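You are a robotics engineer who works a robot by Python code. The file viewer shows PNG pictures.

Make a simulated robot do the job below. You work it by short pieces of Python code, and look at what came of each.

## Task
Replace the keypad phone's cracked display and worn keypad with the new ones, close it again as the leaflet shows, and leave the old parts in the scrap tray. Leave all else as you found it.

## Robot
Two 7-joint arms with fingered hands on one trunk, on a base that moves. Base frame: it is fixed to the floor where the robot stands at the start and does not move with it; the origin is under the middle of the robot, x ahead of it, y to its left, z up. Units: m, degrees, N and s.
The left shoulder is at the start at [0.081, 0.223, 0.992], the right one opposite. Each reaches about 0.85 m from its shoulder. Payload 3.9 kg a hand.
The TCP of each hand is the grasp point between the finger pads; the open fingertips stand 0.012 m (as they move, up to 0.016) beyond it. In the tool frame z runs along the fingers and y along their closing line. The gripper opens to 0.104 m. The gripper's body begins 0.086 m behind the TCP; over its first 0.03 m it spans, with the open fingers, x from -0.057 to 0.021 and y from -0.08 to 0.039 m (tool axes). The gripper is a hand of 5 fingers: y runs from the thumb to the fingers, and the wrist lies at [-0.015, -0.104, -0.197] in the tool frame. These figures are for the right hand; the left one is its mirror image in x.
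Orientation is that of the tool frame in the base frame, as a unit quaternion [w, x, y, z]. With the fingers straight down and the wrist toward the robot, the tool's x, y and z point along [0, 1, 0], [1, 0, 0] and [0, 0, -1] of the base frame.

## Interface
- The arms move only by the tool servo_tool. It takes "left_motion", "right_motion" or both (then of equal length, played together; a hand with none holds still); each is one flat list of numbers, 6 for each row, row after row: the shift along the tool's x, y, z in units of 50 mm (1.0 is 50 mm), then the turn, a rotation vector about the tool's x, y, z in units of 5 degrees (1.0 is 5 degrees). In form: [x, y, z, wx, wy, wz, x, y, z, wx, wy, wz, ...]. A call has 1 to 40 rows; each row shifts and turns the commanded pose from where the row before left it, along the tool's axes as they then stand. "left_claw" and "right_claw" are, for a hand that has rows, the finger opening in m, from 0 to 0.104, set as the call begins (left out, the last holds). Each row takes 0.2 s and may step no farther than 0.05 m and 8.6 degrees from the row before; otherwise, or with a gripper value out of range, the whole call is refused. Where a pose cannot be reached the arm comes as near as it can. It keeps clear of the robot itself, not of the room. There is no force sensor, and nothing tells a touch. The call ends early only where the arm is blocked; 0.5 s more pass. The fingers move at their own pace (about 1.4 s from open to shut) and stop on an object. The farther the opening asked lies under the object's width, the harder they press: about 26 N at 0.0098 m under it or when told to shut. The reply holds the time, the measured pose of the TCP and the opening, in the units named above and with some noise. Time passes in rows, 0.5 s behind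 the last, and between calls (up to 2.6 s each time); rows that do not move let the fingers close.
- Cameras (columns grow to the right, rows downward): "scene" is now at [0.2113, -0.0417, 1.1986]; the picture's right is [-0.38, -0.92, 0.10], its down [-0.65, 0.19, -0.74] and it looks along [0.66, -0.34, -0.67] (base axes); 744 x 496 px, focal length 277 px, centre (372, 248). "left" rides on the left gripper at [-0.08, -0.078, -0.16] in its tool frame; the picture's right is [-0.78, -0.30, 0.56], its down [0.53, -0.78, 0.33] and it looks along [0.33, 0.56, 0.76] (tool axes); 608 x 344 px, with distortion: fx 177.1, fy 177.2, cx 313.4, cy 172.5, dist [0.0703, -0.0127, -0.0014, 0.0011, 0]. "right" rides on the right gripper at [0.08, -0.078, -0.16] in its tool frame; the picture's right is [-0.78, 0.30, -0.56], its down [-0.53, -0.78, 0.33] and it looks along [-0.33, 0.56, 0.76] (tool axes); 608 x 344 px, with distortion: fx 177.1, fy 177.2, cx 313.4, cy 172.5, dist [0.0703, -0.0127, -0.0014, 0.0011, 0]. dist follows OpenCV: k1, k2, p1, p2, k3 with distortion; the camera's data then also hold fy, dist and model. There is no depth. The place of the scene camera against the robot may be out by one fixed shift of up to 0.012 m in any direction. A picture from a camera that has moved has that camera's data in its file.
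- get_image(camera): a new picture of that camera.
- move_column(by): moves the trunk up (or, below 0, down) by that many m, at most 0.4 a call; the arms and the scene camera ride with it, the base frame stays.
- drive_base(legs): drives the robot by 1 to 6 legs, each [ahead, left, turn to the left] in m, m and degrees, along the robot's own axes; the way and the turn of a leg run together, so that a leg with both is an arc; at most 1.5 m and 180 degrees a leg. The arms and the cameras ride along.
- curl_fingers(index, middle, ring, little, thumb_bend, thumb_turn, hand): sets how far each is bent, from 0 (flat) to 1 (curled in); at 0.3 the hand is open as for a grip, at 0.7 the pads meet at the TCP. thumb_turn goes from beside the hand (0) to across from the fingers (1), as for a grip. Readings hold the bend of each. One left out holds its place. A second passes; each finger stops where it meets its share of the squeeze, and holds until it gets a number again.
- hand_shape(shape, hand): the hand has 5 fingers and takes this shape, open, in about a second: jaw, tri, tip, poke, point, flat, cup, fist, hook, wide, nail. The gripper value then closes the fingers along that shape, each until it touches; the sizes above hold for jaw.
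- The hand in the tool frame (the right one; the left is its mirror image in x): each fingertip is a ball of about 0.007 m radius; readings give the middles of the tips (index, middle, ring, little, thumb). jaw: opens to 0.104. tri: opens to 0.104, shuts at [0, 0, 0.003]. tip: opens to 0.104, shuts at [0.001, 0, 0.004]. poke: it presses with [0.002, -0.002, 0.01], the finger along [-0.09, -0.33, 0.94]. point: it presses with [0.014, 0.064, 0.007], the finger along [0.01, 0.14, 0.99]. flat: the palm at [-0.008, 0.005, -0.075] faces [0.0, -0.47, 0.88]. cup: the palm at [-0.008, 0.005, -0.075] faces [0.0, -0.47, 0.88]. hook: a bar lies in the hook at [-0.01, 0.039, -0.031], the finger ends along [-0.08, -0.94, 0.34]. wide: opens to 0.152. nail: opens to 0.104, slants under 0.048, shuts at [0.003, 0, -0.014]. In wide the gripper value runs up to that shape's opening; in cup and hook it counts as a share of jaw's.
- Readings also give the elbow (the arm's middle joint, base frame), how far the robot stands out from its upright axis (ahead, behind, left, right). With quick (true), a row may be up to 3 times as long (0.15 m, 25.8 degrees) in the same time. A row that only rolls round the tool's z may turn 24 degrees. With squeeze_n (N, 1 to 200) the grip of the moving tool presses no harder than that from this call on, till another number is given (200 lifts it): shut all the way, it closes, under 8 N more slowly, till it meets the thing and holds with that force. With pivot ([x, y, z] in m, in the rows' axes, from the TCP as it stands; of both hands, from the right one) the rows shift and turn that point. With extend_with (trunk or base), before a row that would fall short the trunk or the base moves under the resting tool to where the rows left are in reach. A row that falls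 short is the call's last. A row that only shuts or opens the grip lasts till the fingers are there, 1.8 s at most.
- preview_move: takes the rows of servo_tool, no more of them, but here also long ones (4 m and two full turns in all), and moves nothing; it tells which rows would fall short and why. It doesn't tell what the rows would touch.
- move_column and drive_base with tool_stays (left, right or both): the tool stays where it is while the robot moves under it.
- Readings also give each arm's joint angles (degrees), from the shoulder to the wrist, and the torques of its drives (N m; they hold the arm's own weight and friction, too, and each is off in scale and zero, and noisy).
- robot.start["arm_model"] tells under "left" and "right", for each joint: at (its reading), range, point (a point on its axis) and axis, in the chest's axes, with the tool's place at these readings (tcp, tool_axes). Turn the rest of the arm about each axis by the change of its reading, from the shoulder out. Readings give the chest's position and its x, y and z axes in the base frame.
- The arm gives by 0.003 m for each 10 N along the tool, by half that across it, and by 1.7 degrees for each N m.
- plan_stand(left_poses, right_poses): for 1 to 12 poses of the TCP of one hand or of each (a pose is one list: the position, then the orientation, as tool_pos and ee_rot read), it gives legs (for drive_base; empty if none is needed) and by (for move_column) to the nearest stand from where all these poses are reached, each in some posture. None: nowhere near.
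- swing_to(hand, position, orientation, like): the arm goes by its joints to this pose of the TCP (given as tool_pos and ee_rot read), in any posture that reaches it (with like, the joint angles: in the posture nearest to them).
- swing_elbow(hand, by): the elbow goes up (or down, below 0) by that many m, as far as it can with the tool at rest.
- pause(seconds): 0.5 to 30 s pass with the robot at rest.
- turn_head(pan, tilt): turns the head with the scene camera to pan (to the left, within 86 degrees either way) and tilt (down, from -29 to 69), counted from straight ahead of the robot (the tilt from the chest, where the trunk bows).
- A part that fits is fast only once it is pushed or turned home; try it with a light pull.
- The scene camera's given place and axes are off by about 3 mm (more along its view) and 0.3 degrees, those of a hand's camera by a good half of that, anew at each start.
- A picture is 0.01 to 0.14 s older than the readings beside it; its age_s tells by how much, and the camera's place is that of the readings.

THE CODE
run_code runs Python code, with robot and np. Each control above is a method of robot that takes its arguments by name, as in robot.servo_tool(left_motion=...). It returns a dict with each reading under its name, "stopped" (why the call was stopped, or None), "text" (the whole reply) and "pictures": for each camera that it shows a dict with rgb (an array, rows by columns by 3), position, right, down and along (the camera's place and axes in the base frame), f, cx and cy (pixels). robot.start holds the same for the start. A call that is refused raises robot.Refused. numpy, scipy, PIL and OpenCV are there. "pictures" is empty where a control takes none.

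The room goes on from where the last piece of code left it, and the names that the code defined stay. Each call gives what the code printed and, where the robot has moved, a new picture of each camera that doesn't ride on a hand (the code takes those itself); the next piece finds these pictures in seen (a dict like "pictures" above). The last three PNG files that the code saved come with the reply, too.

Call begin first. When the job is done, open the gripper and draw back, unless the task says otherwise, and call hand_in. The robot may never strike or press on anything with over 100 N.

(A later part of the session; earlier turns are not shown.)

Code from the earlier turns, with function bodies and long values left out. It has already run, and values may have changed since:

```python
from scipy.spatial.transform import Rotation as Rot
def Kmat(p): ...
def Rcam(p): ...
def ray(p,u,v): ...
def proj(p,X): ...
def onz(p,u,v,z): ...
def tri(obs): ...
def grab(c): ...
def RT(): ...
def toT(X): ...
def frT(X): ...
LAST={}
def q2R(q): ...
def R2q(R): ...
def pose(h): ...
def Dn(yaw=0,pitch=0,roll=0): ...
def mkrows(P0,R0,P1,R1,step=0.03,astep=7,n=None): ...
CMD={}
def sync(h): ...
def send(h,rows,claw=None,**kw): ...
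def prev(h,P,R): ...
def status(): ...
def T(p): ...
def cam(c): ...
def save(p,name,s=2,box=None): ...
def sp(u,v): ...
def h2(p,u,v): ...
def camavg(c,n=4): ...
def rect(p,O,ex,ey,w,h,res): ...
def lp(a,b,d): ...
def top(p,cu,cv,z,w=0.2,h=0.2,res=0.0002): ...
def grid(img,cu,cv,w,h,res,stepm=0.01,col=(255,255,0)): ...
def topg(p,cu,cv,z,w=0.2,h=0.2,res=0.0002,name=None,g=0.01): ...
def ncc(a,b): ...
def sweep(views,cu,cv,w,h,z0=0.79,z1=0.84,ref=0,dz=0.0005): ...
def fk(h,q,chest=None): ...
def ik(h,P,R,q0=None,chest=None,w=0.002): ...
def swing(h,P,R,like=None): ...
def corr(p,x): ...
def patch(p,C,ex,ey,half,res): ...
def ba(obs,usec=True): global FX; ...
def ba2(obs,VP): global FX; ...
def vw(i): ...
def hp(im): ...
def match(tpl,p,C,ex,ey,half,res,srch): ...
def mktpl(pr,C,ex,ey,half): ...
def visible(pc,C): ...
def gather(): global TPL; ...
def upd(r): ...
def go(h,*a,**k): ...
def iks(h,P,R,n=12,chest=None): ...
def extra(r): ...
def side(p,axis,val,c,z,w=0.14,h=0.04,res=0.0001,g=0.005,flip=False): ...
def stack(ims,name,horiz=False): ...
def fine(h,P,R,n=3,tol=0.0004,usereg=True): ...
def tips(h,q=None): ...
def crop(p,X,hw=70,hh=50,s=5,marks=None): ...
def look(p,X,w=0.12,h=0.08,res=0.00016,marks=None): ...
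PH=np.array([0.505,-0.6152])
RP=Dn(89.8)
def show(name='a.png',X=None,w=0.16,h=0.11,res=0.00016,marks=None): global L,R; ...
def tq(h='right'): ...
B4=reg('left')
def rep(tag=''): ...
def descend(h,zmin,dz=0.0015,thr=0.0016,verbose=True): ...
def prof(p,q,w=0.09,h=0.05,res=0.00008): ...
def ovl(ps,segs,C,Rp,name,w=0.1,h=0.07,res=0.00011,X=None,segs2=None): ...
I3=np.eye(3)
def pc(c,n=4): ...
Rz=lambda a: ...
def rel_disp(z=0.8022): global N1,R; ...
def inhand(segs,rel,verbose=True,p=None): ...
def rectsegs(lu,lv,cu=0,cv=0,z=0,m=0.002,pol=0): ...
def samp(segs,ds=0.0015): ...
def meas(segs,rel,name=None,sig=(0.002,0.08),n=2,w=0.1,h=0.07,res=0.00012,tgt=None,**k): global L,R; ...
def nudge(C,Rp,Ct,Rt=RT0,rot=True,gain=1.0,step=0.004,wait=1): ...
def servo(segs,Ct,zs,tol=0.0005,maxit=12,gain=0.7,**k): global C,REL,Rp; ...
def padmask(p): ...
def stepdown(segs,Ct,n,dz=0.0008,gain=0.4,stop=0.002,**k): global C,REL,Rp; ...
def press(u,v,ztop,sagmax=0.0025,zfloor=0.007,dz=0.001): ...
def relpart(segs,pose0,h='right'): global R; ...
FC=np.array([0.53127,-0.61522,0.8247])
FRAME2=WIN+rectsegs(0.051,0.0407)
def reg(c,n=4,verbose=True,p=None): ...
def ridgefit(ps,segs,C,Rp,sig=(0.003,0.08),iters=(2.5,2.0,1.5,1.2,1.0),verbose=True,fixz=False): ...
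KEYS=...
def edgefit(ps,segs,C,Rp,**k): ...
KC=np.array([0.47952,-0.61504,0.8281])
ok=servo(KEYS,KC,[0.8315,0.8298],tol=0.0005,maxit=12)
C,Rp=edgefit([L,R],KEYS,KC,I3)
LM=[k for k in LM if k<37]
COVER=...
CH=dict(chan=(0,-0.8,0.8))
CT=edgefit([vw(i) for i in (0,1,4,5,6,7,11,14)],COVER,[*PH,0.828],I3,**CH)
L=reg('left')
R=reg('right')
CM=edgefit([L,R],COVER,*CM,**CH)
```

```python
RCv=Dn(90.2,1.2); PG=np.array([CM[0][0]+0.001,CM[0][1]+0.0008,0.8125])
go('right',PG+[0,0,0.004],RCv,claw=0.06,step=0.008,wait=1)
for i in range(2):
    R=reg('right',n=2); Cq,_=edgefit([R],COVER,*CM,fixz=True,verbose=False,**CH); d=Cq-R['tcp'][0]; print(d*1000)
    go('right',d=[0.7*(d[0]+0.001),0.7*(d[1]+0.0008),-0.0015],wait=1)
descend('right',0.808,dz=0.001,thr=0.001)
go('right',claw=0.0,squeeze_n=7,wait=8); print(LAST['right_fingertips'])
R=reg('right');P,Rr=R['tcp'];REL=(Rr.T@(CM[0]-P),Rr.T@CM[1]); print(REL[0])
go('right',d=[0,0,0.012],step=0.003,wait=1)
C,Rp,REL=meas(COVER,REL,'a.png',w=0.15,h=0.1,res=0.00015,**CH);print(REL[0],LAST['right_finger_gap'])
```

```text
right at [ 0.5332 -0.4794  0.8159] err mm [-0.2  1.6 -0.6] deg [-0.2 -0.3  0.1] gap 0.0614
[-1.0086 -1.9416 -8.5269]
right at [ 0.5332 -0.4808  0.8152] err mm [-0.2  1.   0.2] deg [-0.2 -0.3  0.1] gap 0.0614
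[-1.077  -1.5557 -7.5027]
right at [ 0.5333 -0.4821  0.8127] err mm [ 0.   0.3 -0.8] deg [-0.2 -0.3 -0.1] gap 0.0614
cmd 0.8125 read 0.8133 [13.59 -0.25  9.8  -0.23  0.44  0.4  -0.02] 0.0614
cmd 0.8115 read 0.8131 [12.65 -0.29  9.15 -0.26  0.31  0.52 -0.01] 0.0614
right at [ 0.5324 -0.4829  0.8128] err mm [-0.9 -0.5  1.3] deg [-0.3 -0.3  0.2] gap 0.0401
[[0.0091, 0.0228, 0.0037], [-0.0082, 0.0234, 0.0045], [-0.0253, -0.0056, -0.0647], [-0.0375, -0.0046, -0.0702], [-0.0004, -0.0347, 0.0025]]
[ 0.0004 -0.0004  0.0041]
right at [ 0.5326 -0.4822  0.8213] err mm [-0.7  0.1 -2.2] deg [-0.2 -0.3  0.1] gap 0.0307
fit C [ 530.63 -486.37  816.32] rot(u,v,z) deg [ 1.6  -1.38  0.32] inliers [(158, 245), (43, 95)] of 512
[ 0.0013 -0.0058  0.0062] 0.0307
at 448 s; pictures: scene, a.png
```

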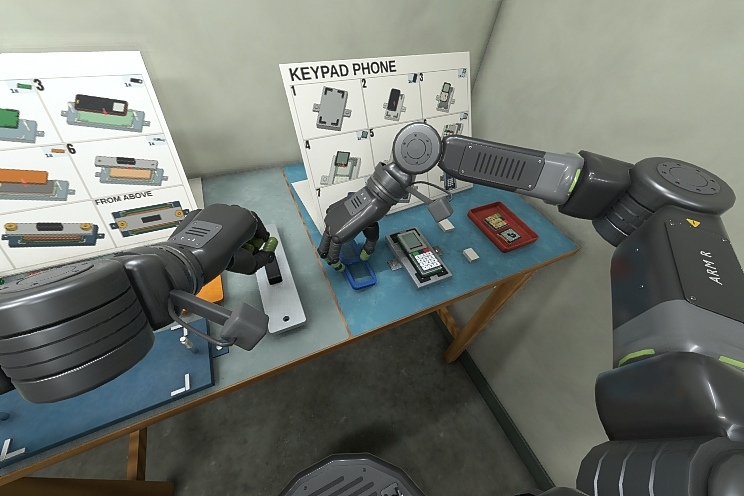

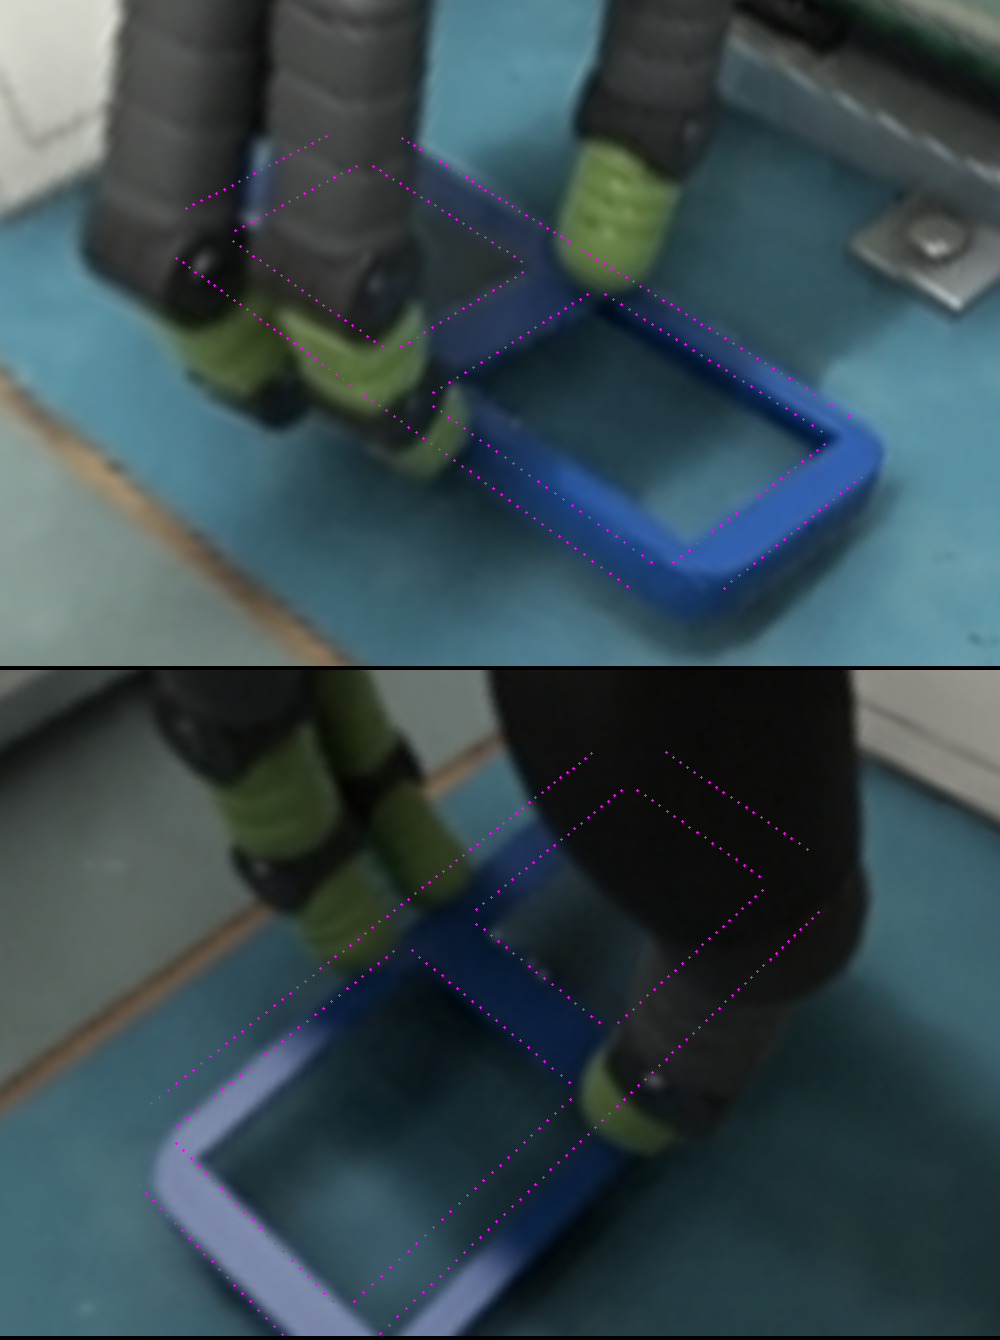

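```python
P0,R0=CMD['right']; th=np.array(LAST['right_fingertips'][4]); print(LAST['right_fingertips'])
R1=R0@Rot.from_euler('x',7,degrees=True).as_matrix(); P1=P0+R0@th-R1@th-[0,0,0.003]
go('right',P1,R1,step=0.002,astep=2,wait=1)
go('right',claw=0.066,wait=5)
go('right',[0.533,-0.484,0.845],RCv,step=0.008,astep=3,wait=2)
L=reg('left');R=reg('right')
CM=edgefit([L,R],COVER,CM[0]+[0,-0.003,0],I3,iters=(4,3,2,1.5,1.2,1),**CH);CM=edgefit([L,R],COVER,*CM,**CH)
ovl([L,R],COVER,*CM,'a.png',0.15,0.1,0.00015)
```

```text
[[0.0087, 0.0193, 0.0037], [-0.0077, 0.0201, 0.0039], [-0.0248, -0.0039, -0.0664], [-0.0375, -0.0046, -0.0702], [-0.0009, -0.0301, 0.0027]]
right at [ 0.532  -0.4803  0.8158] err mm [-1.4  1.8 -1. ] deg [ 0.1 -0.1  0.1] gap 0.0316
right at [ 0.532  -0.4803  0.8159] err mm [-1.4  1.8 -0.9] deg [ 0.1 -0.1  0.1] gap 0.0675
right at [ 0.5316 -0.4834  0.8436] err mm [-1.4  0.6 -1.4] deg [ 0.3 -0.2  0.1] gap 0.0675
fit C [ 531.72 -492.78  807.4 ] rot(u,v,z) deg [0.15 0.02 1.84] inliers [(293, 396), (232, 377)] of 512
fit C [ 531.71 -492.78  807.4 ] rot(u,v,z) deg [0.17 0.02 1.83] inliers [(291, 396), (231, 377)] of 512
at 453 s; pictures: scene, a.png
```

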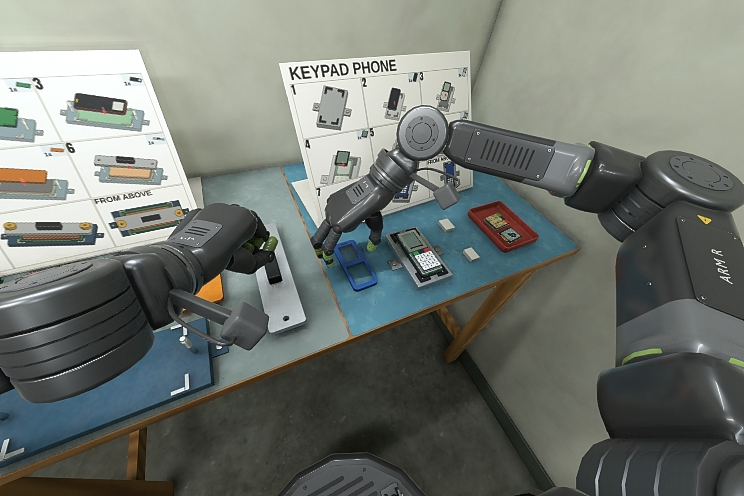

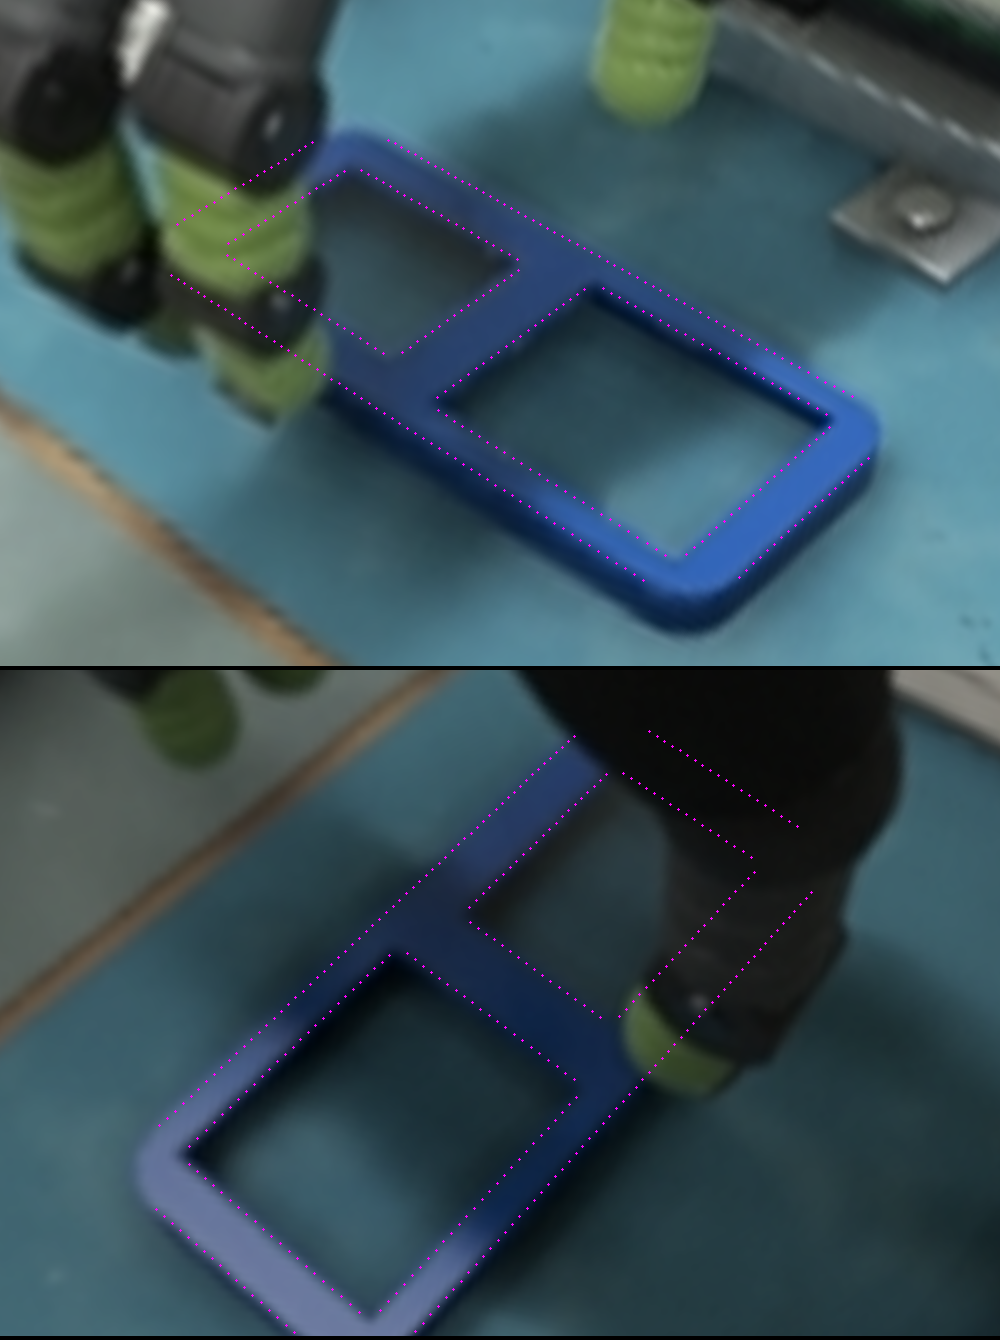

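```python
RCv=Dn(91.8,2.2); PG=np.array([CM[0][0]+0.001,CM[0][1]+0.0008,0.8135])
go('right',PG+[0,0,0.006],RCv,claw=0.058,step=0.008,wait=1)
for i in range(3):
    R=reg('right',n=2); Cq,_=edgefit([R],COVER,*CM,fixz=True,verbose=False,**CH); d=Cq-R['tcp'][0]; print(d*1000)
    go('right',d=[0.6*(d[0]+0.001),0.6*(d[1]+0.0008),max(-0.003,0.8*(d[2]+0.0053))],wait=1)
go('right',claw=0.0,squeeze_n=4,wait=8); print(LAST['right_fingertips'],tq())
show('a.png',CM[0],0.1,0.07,0.00012)
for i in range(4):
    go('right',d=[0,0,-0.001]); print(LAST['right_fingertips'][0],LAST['right_fingertips'][1],LAST['right_fingertips'][4],tq())
    if pose('right')[0][2]-CMD['right'][0][2]>0.0025: break
show('b.png',CM[0],0.1,0.07,0.00012)
C,Rp=edgefit([L,R],COVER,*CM,**CH);P,Rr=R['tcp'];REL=(Rr.T@(C-P),Rr.T@Rp); print(REL[0])
```

```text
right at [ 0.5324 -0.4913  0.8196] err mm [-0.3  0.7  0.1] deg [-0.2 -0.2 -0.3] gap 0.0581
[ -1.1634  -2.3369 -10.8984]
right at [ 0.5327 -0.4909  0.8156] err mm [ 0.   2.  -0.9] deg [-0.2 -0.2 -0.3] gap 0.0588
[-0.8877 -2.0823 -8.4031]
right at [ 0.5336 -0.4929  0.8147] err mm [0.9 0.8 0.7] deg [-0.2 -0.2 -0.3] gap 0.0588
[-0.2206 -0.9308 -5.9542]
right at [ 0.5314 -0.4922  0.8132] err mm [-1.7  1.6 -0.3] deg [-0.4 -0.1 -0.3] gap 0.059
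right at [ 0.5313 -0.4923  0.8133] err mm [-1.9  1.4 -0.2] deg [-0.1 -0.2 -0.1] gap 0.0426
[[0.0096, 0.027, 0.0039], [-0.0094, 0.0274, 0.0046], [-0.0246, -0.0059, -0.0619], [-0.0373, -0.0061, -0.0683], [-0.0007, -0.0313, 0.0023]] [13.56 -0.48  9.62 -0.21  0.57  0.39  0.01]
right at [ 0.5313 -0.4923  0.8131] err mm [-1.9  1.4  0.6] deg [-0.1 -0.3 -0.1] gap 0.0426
[0.0096, 0.027, 0.0039] [-0.0094, 0.0274, 0.0046] [-0.0007, -0.0313, 0.0023] [12.36  0.29  9.36 -0.27  0.3   0.47 -0.06]
right at [ 0.5315 -0.492   0.8131] err mm [-1.7  1.8  1.6] deg [-0.3 -0.3 -0.1] gap 0.043
[0.0096, 0.027, 0.0039] [-0.0094, 0.0274, 0.0046] [-0.0007, -0.0313, 0.0023] [12.96 -0.72  9.12 -0.54  0.4   0.44  0.02]
right at [ 0.5316 -0.4921  0.813 ] err mm [-1.6  1.7  2.5] deg [-0.3 -0.3 -0.1] gap 0.043
[0.0096, 0.027, 0.0039] [-0.0094, 0.0274, 0.0046] [-0.0007, -0.0313, 0.0023] [11.13 -0.47  7.42 -0.44 -0.03  0.4  -0.04]
fit C [ 531.69 -494.48  807.57] rot(u,v,z) deg [0.08 0.1  1.92] inliers [(221, 320), (198, 318)] of 512
[ 0.0004 -0.0036  0.0048]
at 461 s; pictures: scene, a.png, b.png
```

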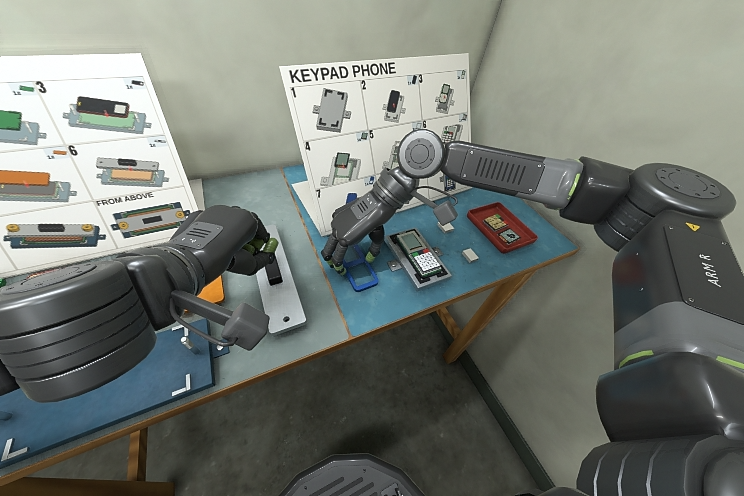

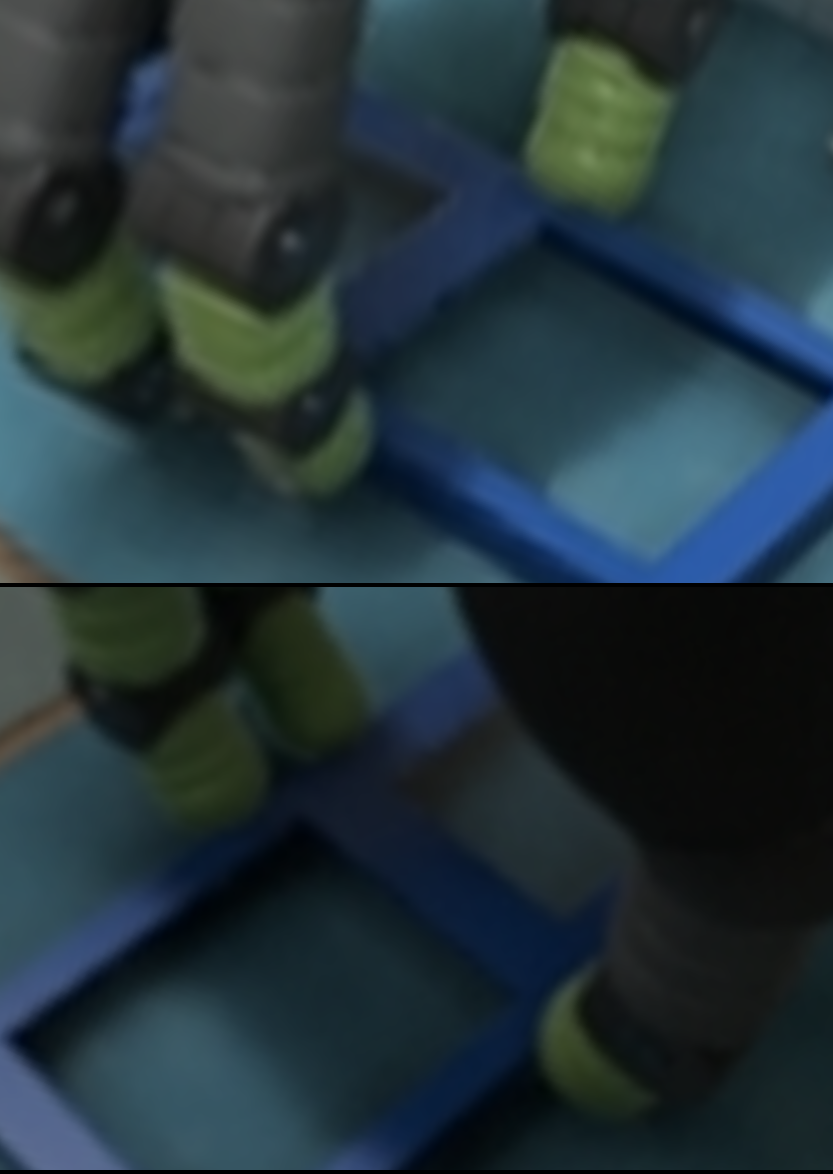

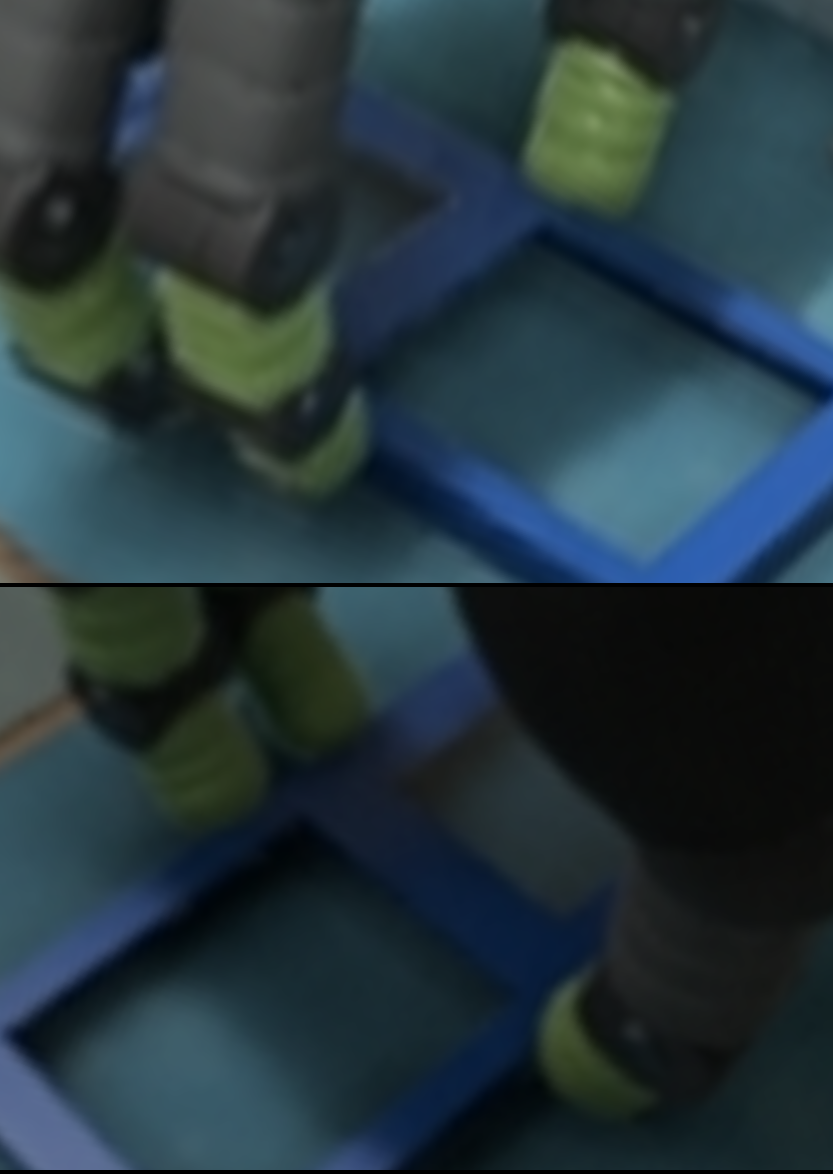

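```python
import inspect
print(status())
print(pose('right'), CMD['right'])
print(C,Rp,REL, CT, CH)
```

```text
robot x, y, heading [0.1685, -0.2686, 21.3]
stands out [0.543, 0.433, 0.452, 0.56]
trunk travel left (down, up) [-0.147, 0.244]
left_joint angles [100.8, 33.9, -84.9, 131.7, -145.7, 68.4, -107.0]
right_joint angles [105.2, 57.9, -95.9, 103.1, 121.9, -61.1, -55.7]
left [ 0.5308 -0.3398  0.9   ] elbow [0.4119 0.078  1.0092]
right [ 0.5316 -0.4921  0.813 ] elbow [ 0.3203 -0.8012  1.0293]
None
(array([ 0.5316, -0.4921,  0.813 ]), array([[-0.9996, -0.029 ,  0.0038],
       [-0.0288,  0.999 ,  0.0338],
       [-0.0048,  0.0337, -0.9994]])) (array([ 0.5332, -0.4938,  0.8105]), array([[-0.9995, -0.0314, -0.0012],
       [-0.0314,  0.9988,  0.0384],
       [ 0.    ,  0.0384, -0.9993]]))
[ 0.5317 -0.4945  0.8076] [[ 0.9994 -0.0335  0.0018]
 [ 0.0335  0.9994 -0.0013]
 [-0.0017  0.0014  1.    ]] (array([ 0.0004, -0.0036,  0.0048]), array([[-1.    ,  0.0028, -0.009 ],
       [ 0.0025,  0.9995,  0.0317],
       [ 0.0091,  0.0317, -0.9995]])) (array([ 0.5055, -0.6151,  0.8275]), array([[ 1.    ,  0.0042,  0.0068],
       [-0.0042,  1.    , -0.001 ],
       [-0.0068,  0.001 ,  1.    ]])) {'chan': (0, -0.8, 0.8)}
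at 461 s; pictures: none, as the robot has not moved
```

```python
for i in range(6):
    go('right',d=[0,0,0.001],wait=1,verbose=False)
    print(CMD['right'][0].round(4),pose('right')[0].round(4),LAST['right_finger_gap'],tq()[[0,2,4,5]])
C,Rp,REL=meas(COVER,REL,'a.png',w=0.15,h=0.1,res=0.00015,**CH)
print(C,np.degrees(Rot.from_matrix(Rp).as_rotvec()).round(1),REL[0])
print(LAST['right_fingertips'])
```

```text
[ 0.5332 -0.4938  0.8115] [ 0.5315 -0.4921  0.8127] 0.0434 [12.17  8.43  0.18  0.56]
[ 0.5332 -0.4938  0.8125] [ 0.5313 -0.4921  0.8127] 0.0434 [12.35  9.1   0.31  0.52]
[ 0.5332 -0.4938  0.8135] [ 0.5313 -0.4924  0.813 ] 0.0429 [13.42 10.21  0.65  0.39]
[ 0.5332 -0.4938  0.8145] [ 0.5319 -0.4926  0.8141] 0.0428 [14.32 10.15  0.71  0.45]
[ 0.5332 -0.4938  0.8155] [ 0.5324 -0.4929  0.8159] 0.0429 [14.42 10.29  0.7   0.54]
[ 0.5332 -0.4938  0.8165] [ 0.5325 -0.4926  0.8162] 0.0416 [13.98 10.05  0.74  0.37]
fit C [ 532.15 -493.85  808.79] rot(u,v,z) deg [-3.28  0.3   2.52] inliers [(206, 305), (183, 305)] of 512
[ 0.5321 -0.4939  0.8088] [-3.3  0.3  2.5] [ 0.     -0.0025  0.0066]
[[0.0084, 0.026, 0.0036], [-0.0094, 0.0274, 0.0046], [-0.0246, -0.0059, -0.0619], [-0.0373, -0.0061, -0.0683], [0.0005, -0.0318, 0.0035]]
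at 464 s; pictures: scene, a.png
```

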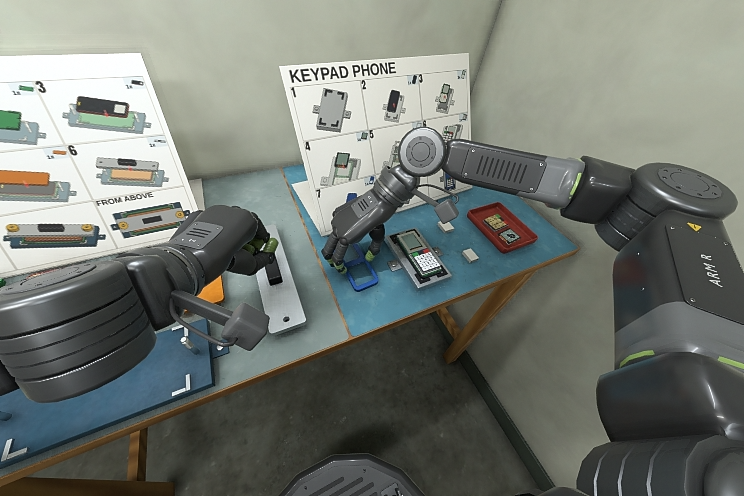

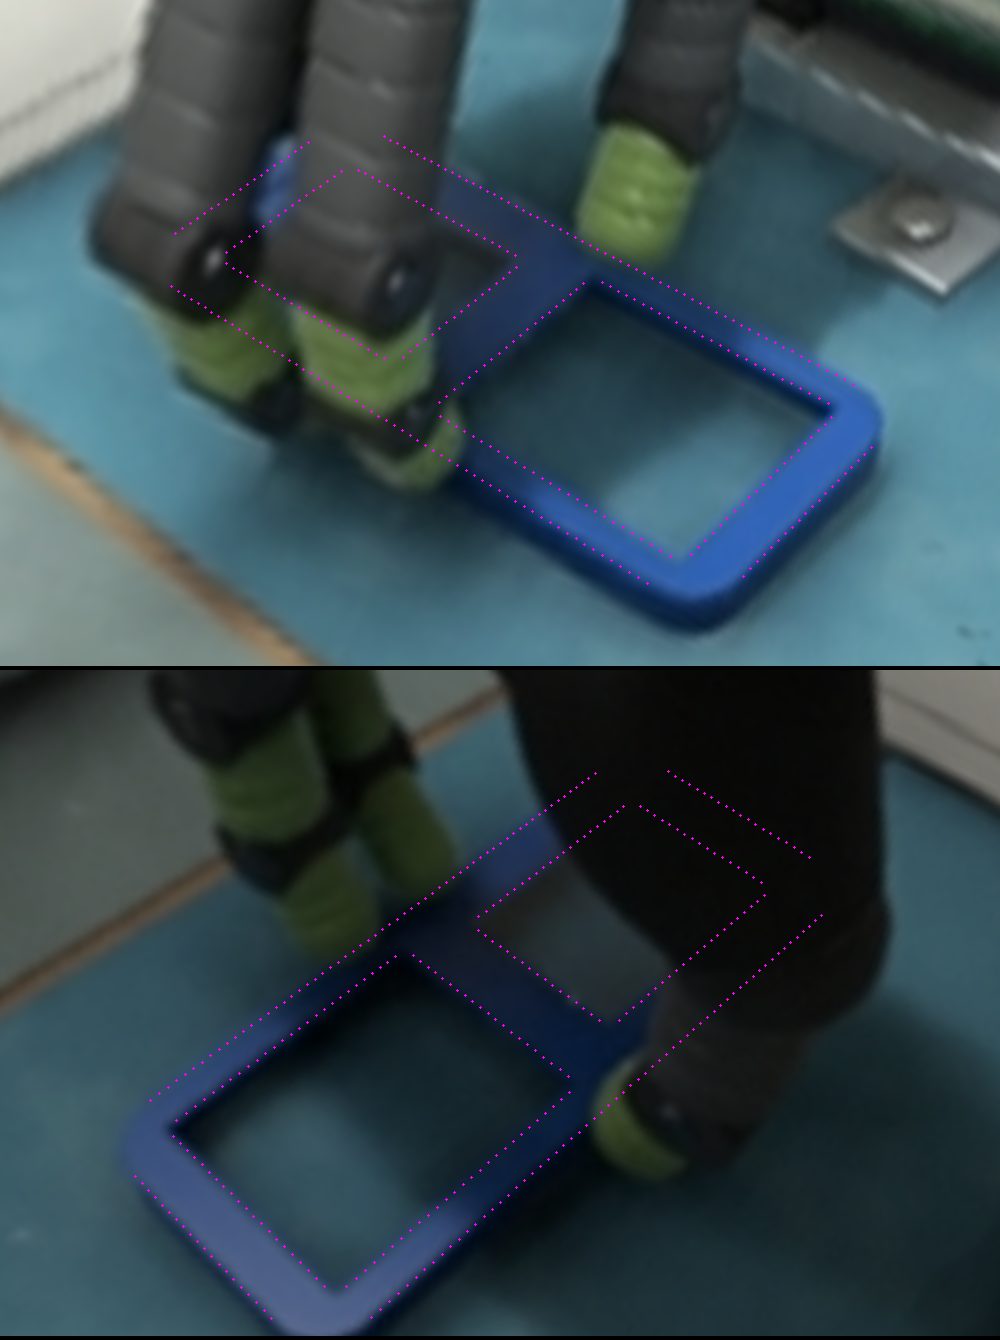

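```python
go('right',d=[0,0,-0.003],step=0.001,wait=1,verbose=False)
print(pose('right')[0],LAST['right_finger_gap'])
go('right',d=[0,0,0.0005],claw=0.066,wait=5,verbose=False)
print(pose('right')[0],LAST['right_finger_gap'])
go('right',d=[0,0,0.035],step=0.006,wait=1,verbose=False)
upd(robot.hand_shape(shape='nail',hand='right'))
for op in (0.07,0.062,0.056,0.05,0.046,0.042):
    go('right',claw=op,wait=3,verbose=False)
    print(op,LAST['right_finger_gap'],LAST['right_fingertips'][0],LAST['right_fingertips'][1],LAST['right_fingertips'][4])
```

```text
[ 0.5314 -0.494   0.8165] 0.0416
[ 0.5324 -0.4924  0.8136] 0.0681
0.07 0.0705 [-0.0003, 0.042, 0.003] [-0.0083, -0.0028, -0.0464] [-0.0005, -0.0432, 0.0022]
0.062 0.0618 [-0.0002, 0.0391, -0.0046] [-0.0093, -0.0043, -0.0474] [0.0, -0.0383, -0.0045]
0.056 0.0556 [0.0002, 0.0349, -0.0078] [-0.0093, -0.0043, -0.0474] [0.0004, -0.0359, -0.009]
0.05 0.0514 [0.001, 0.0291, -0.0116] [-0.0091, -0.0047, -0.0523] [-0.0001, -0.0305, -0.0105]
0.046 0.0455 [0.0012, 0.0298, -0.0141] [-0.0092, -0.0029, -0.0484] [0.0008, -0.0303, -0.0148]
0.042 0.0422 [0.0018, 0.0284, -0.0141] [-0.0088, -0.0039, -0.0471] [0.0022, -0.0283, -0.0149]
at 478 s; pictures: scene
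```

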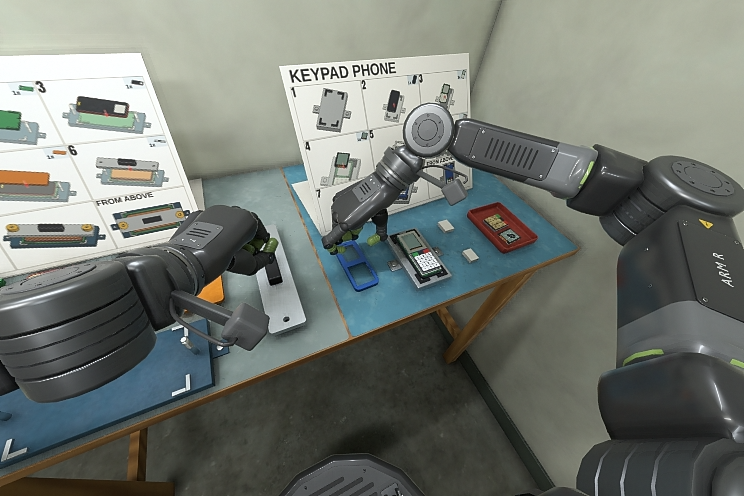

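```python
go('right',claw=0.052,wait=3,verbose=False)
L=reg('left',n=2,verbose=False);R=reg('right',n=2,verbose=False)
C,Rp=edgefit([L,R],COVER,np.array([0.532,-0.4945,0.8076]),Rz(2),sig=(0.002,0.08),**CH)
ovl([L,R],COVER,C,Rp,'a.png',0.15,0.1,0.00015)
P,Rr=R['tcp']; print(P,LAST['right_finger_gap'],LAST['right_fingertips'])
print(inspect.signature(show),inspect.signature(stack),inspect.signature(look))
show('b.png',P+Rr@np.array([0,0,-0.01]),0.1,0.07,0.0001)
```

```text
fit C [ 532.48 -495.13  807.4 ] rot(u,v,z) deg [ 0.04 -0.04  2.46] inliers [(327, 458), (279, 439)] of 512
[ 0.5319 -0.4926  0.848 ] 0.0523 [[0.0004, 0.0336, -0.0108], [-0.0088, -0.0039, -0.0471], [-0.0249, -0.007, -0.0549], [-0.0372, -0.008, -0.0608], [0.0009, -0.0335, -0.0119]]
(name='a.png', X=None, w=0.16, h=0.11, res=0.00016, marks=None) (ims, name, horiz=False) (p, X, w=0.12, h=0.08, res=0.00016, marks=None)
at 479 s; pictures: scene, a.png, b.png
```

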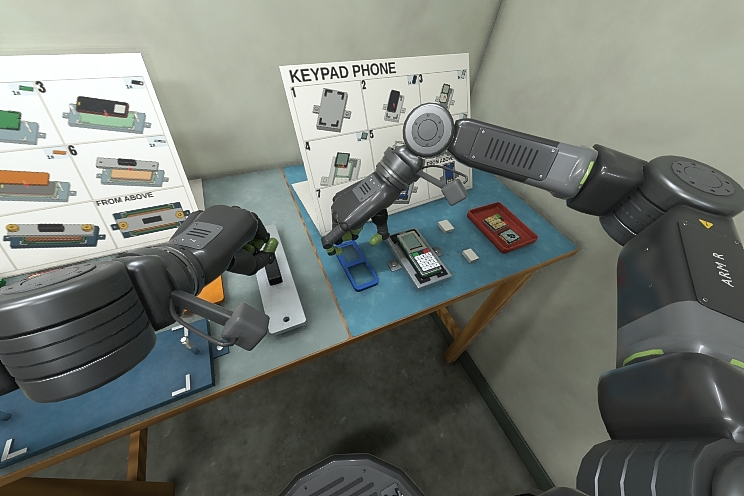

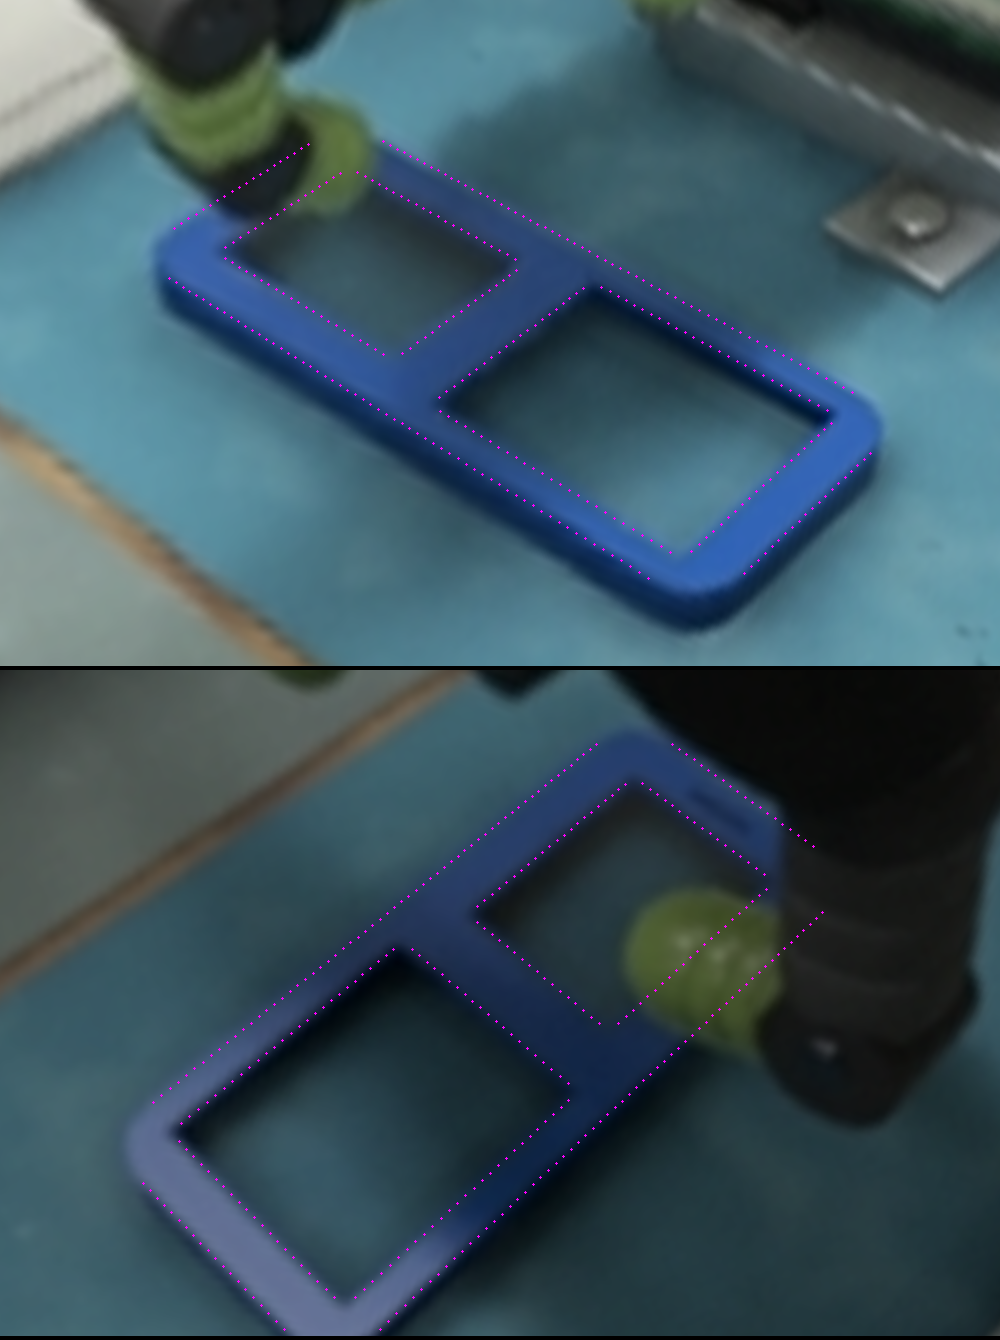

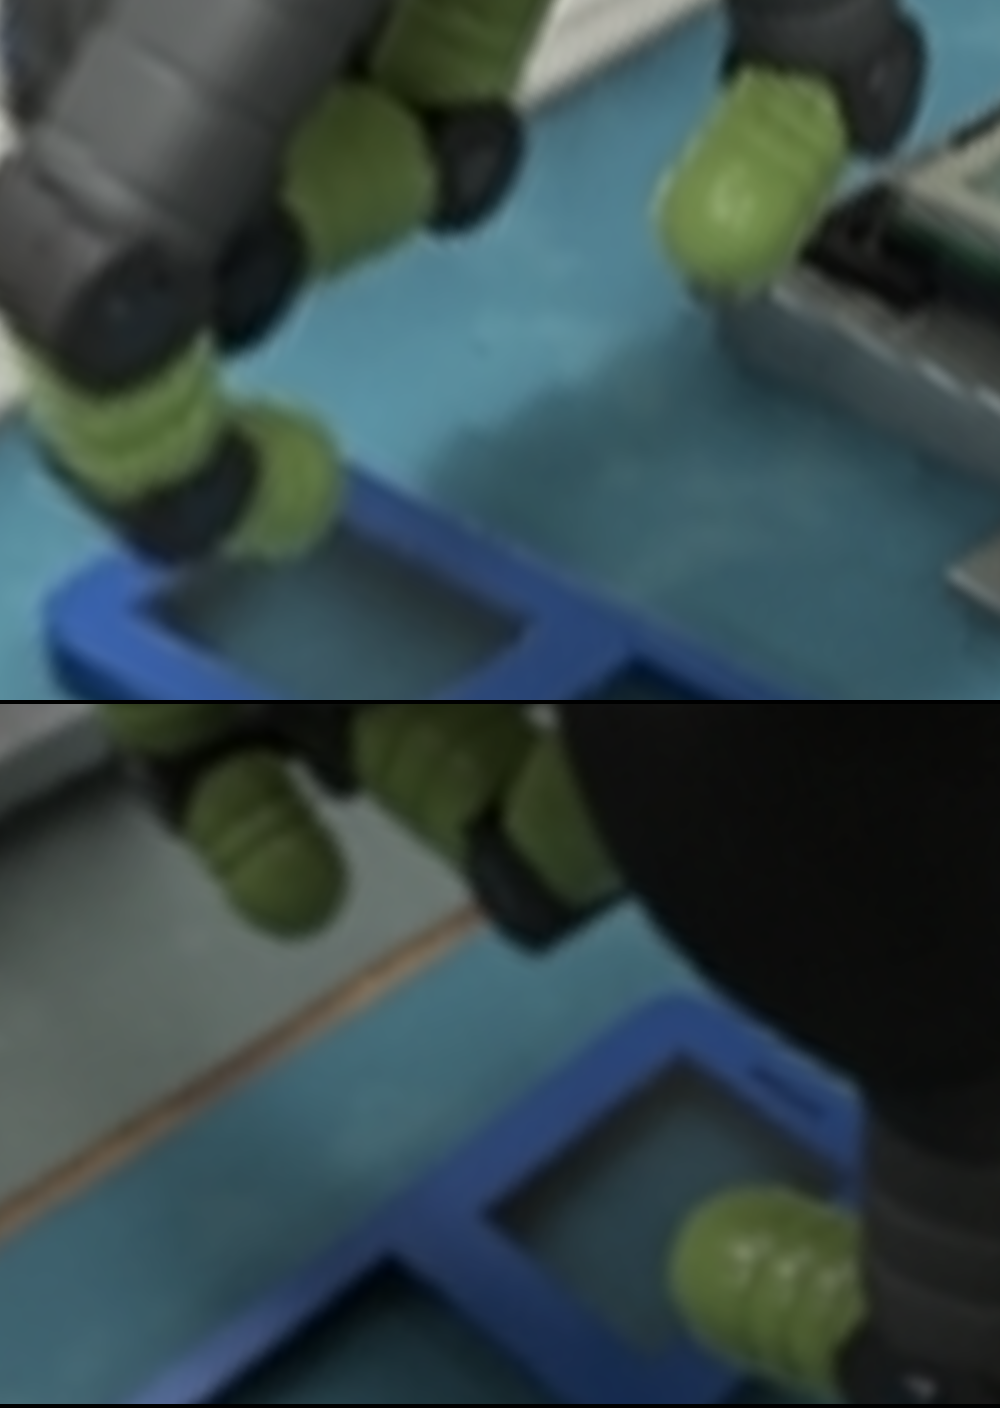

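```python
Cm=C.copy(); RNc=Dn(92.4,0.6)
go('right',claw=0.0555,wait=3,verbose=False)
print(LAST['right_finger_gap'],LAST['right_fingertips'][0],LAST['right_fingertips'][4])
Pg=np.array([Cm[0]+0.003,Cm[1]+0.0001,0.815])
go('right',Pg,RNc,step=0.008,wait=2,verbose=False)
fine('right',Pg,RNc,n=3,tol=0.0005)
print(tq())
descend('right',0.800,dz=0.0015,thr=0.0016)
L=reg('left',n=2,verbose=False);R=reg('right',n=2,verbose=False)
C,Rp=edgefit([L,R],COVER,Cm,Rz(2.4),sig=(0.002,0.08),**CH)
ovl([L,R],COVER,C,Rp,'a.png',0.15,0.1,0.00015); print(R['tcp'][0],LAST['right_finger_gap'],LAST['right_fingertips'][0],LAST['right_fingertips'][4])
```

```text
0.0557 [0.0001, 0.035, -0.0086] [0.0014, -0.0354, -0.0093]
right true [ 0.5354 -0.4949  0.8152] err mm [-0.   0.1  0.2] [-0.06  0.23  0.11]
[13.83 -0.65 10.74 -0.35  0.83  0.4  -0.01]
cmd 0.8140 read 0.8150 [14.42  0.   10.35  0.31  0.62  0.51  0.06] 0.0557
cmd 0.8125 read 0.8134 [14.05 -0.16 10.38 -0.15  0.7   0.56 -0.03] 0.0557
cmd 0.8110 read 0.8106 [13.87  0.16 10.55  0.13  0.69  0.44 -0.04] 0.0557
cmd 0.8095 read 0.8097 [14.03  0.18 10.43  0.11  0.69  0.53 -0.05] 0.0557
cmd 0.8080 read 0.8077 [14.06 -0.51 10.25 -0.13  0.67  0.54 -0.06] 0.0557
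cmd 0.8065 read 0.8053 [13.87  0.28 10.33  0.18  0.73  0.52  0.  ] 0.0557
cmd 0.8050 read 0.8042 [14.09  0.03 10.33 -0.12  0.66  0.53 -0.06] 0.0557
cmd 0.8035 read 0.8033 [14.56 -0.37 10.39 -0.06  0.68  0.46 -0.02] 0.0557
cmd 0.8020 read 0.8017 [13.9   0.   10.41  0.14  0.74  0.5  -0.04] 0.0557
cmd 0.8005 read 0.8003 [13.88 -0.92  9.3   0.06  0.48  0.56  0.01] 0.0557
fit C [ 532.27 -494.88  807.61] rot(u,v,z) deg [-0.03  0.21  2.61] inliers [(215, 325), (189, 319)] of 512
[ 0.5348 -0.4944  0.8003] 0.0557 [0.0001, 0.035, -0.0086] [0.0014, -0.0354, -0.0093]
at 489 s; pictures: scene, a.png
```

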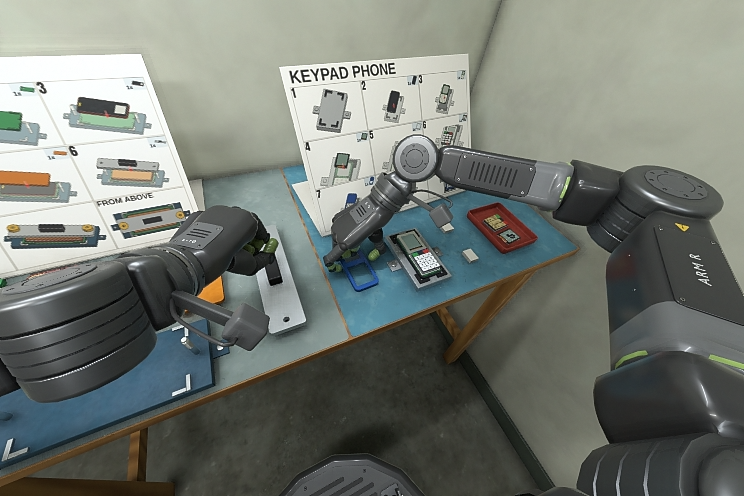

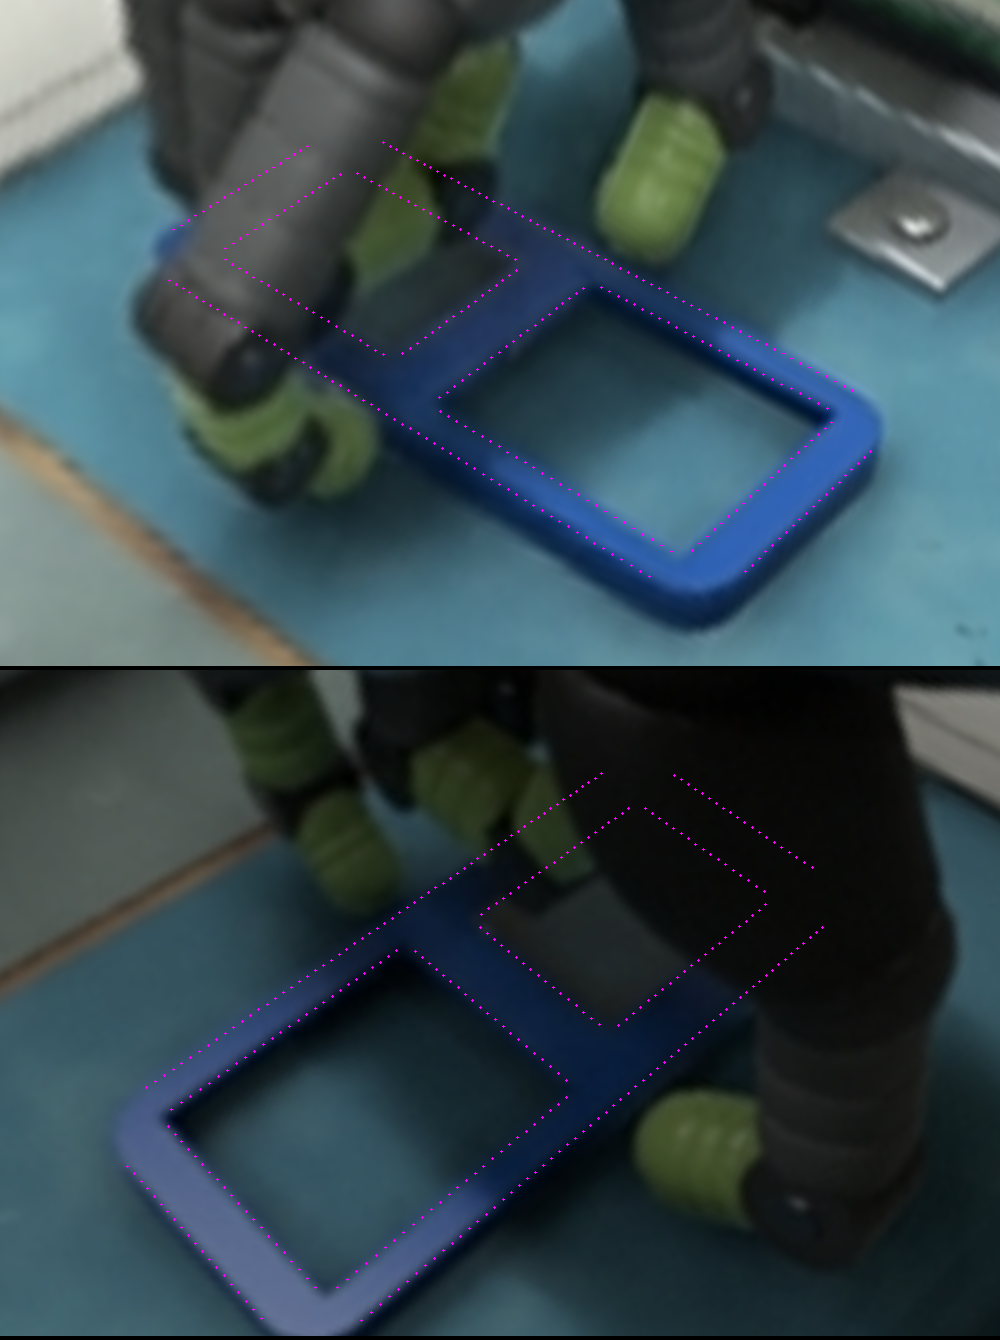

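```python
go('right',claw=0.0515,wait=3,verbose=False)
print(pose('right')[0],tq(),LAST['right_finger_gap'],LAST['right_fingertips'][0],LAST['right_fingertips'][4])
for i in range(3):
    go('right',d=[0,0,-0.0008],wait=1,verbose=False)
    print(CMD['right'][0][2].round(4),pose('right')[0],tq())
    if tq()[2]<9.6: break
go('right',claw=0.0,squeeze_n=6,wait=7,verbose=False)
print(pose('right')[0],tq(),LAST['right_finger_gap'],LAST['right_fingertips'][0],LAST['right_fingertips'][4])
L=reg('left',n=2,verbose=False);R=reg('right',n=2,verbose=False)
C,Rp=edgefit([L,R],COVER,Cm,Rz(2.4),sig=(0.002,0.08),**CH)
ovl([L,R],COVER,C,Rp,'a.png',0.15,0.1,0.00015); P,Rr=R['tcp']; REL=(Rr.T@(C-P),Rr.T@Rp); print(P,REL[0])
```

```text
[ 0.5356 -0.4942  0.7994] [14.4   0.33 10.28 -0.01  0.7   0.46  0.  ] 0.0543 [-0.0001, 0.0317, -0.0094] [0.0, -0.032, -0.0096]
0.7997 [ 0.5356 -0.4944  0.7992] [14.1   0.   10.44  0.17  0.69  0.36 -0.05]
0.7989 [ 0.5362 -0.4953  0.7965] [13.76 -0.37 10.24  0.13  0.81  0.5  -0.04]
0.7981 [ 0.5362 -0.4953  0.7965] [13.51  0.26 10.48 -0.24  0.66  0.43 -0.01]
[ 0.5362 -0.4955  0.7963] [14.63 -0.27 10.69 -0.04  0.75  0.44  0.  ] 0.0516 [0.0013, 0.029, -0.0102] [-0.0004, -0.0303, -0.0114]
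fit C [ 532.1  -496.76  809.2 ] rot(u,v,z) deg [0.04 1.48 2.77] inliers [(218, 318), (182, 309)] of 512
[ 0.535  -0.4953  0.7976] [ 0.003  -0.0012 -0.0116]
at 494 s; pictures: scene, a.png
```

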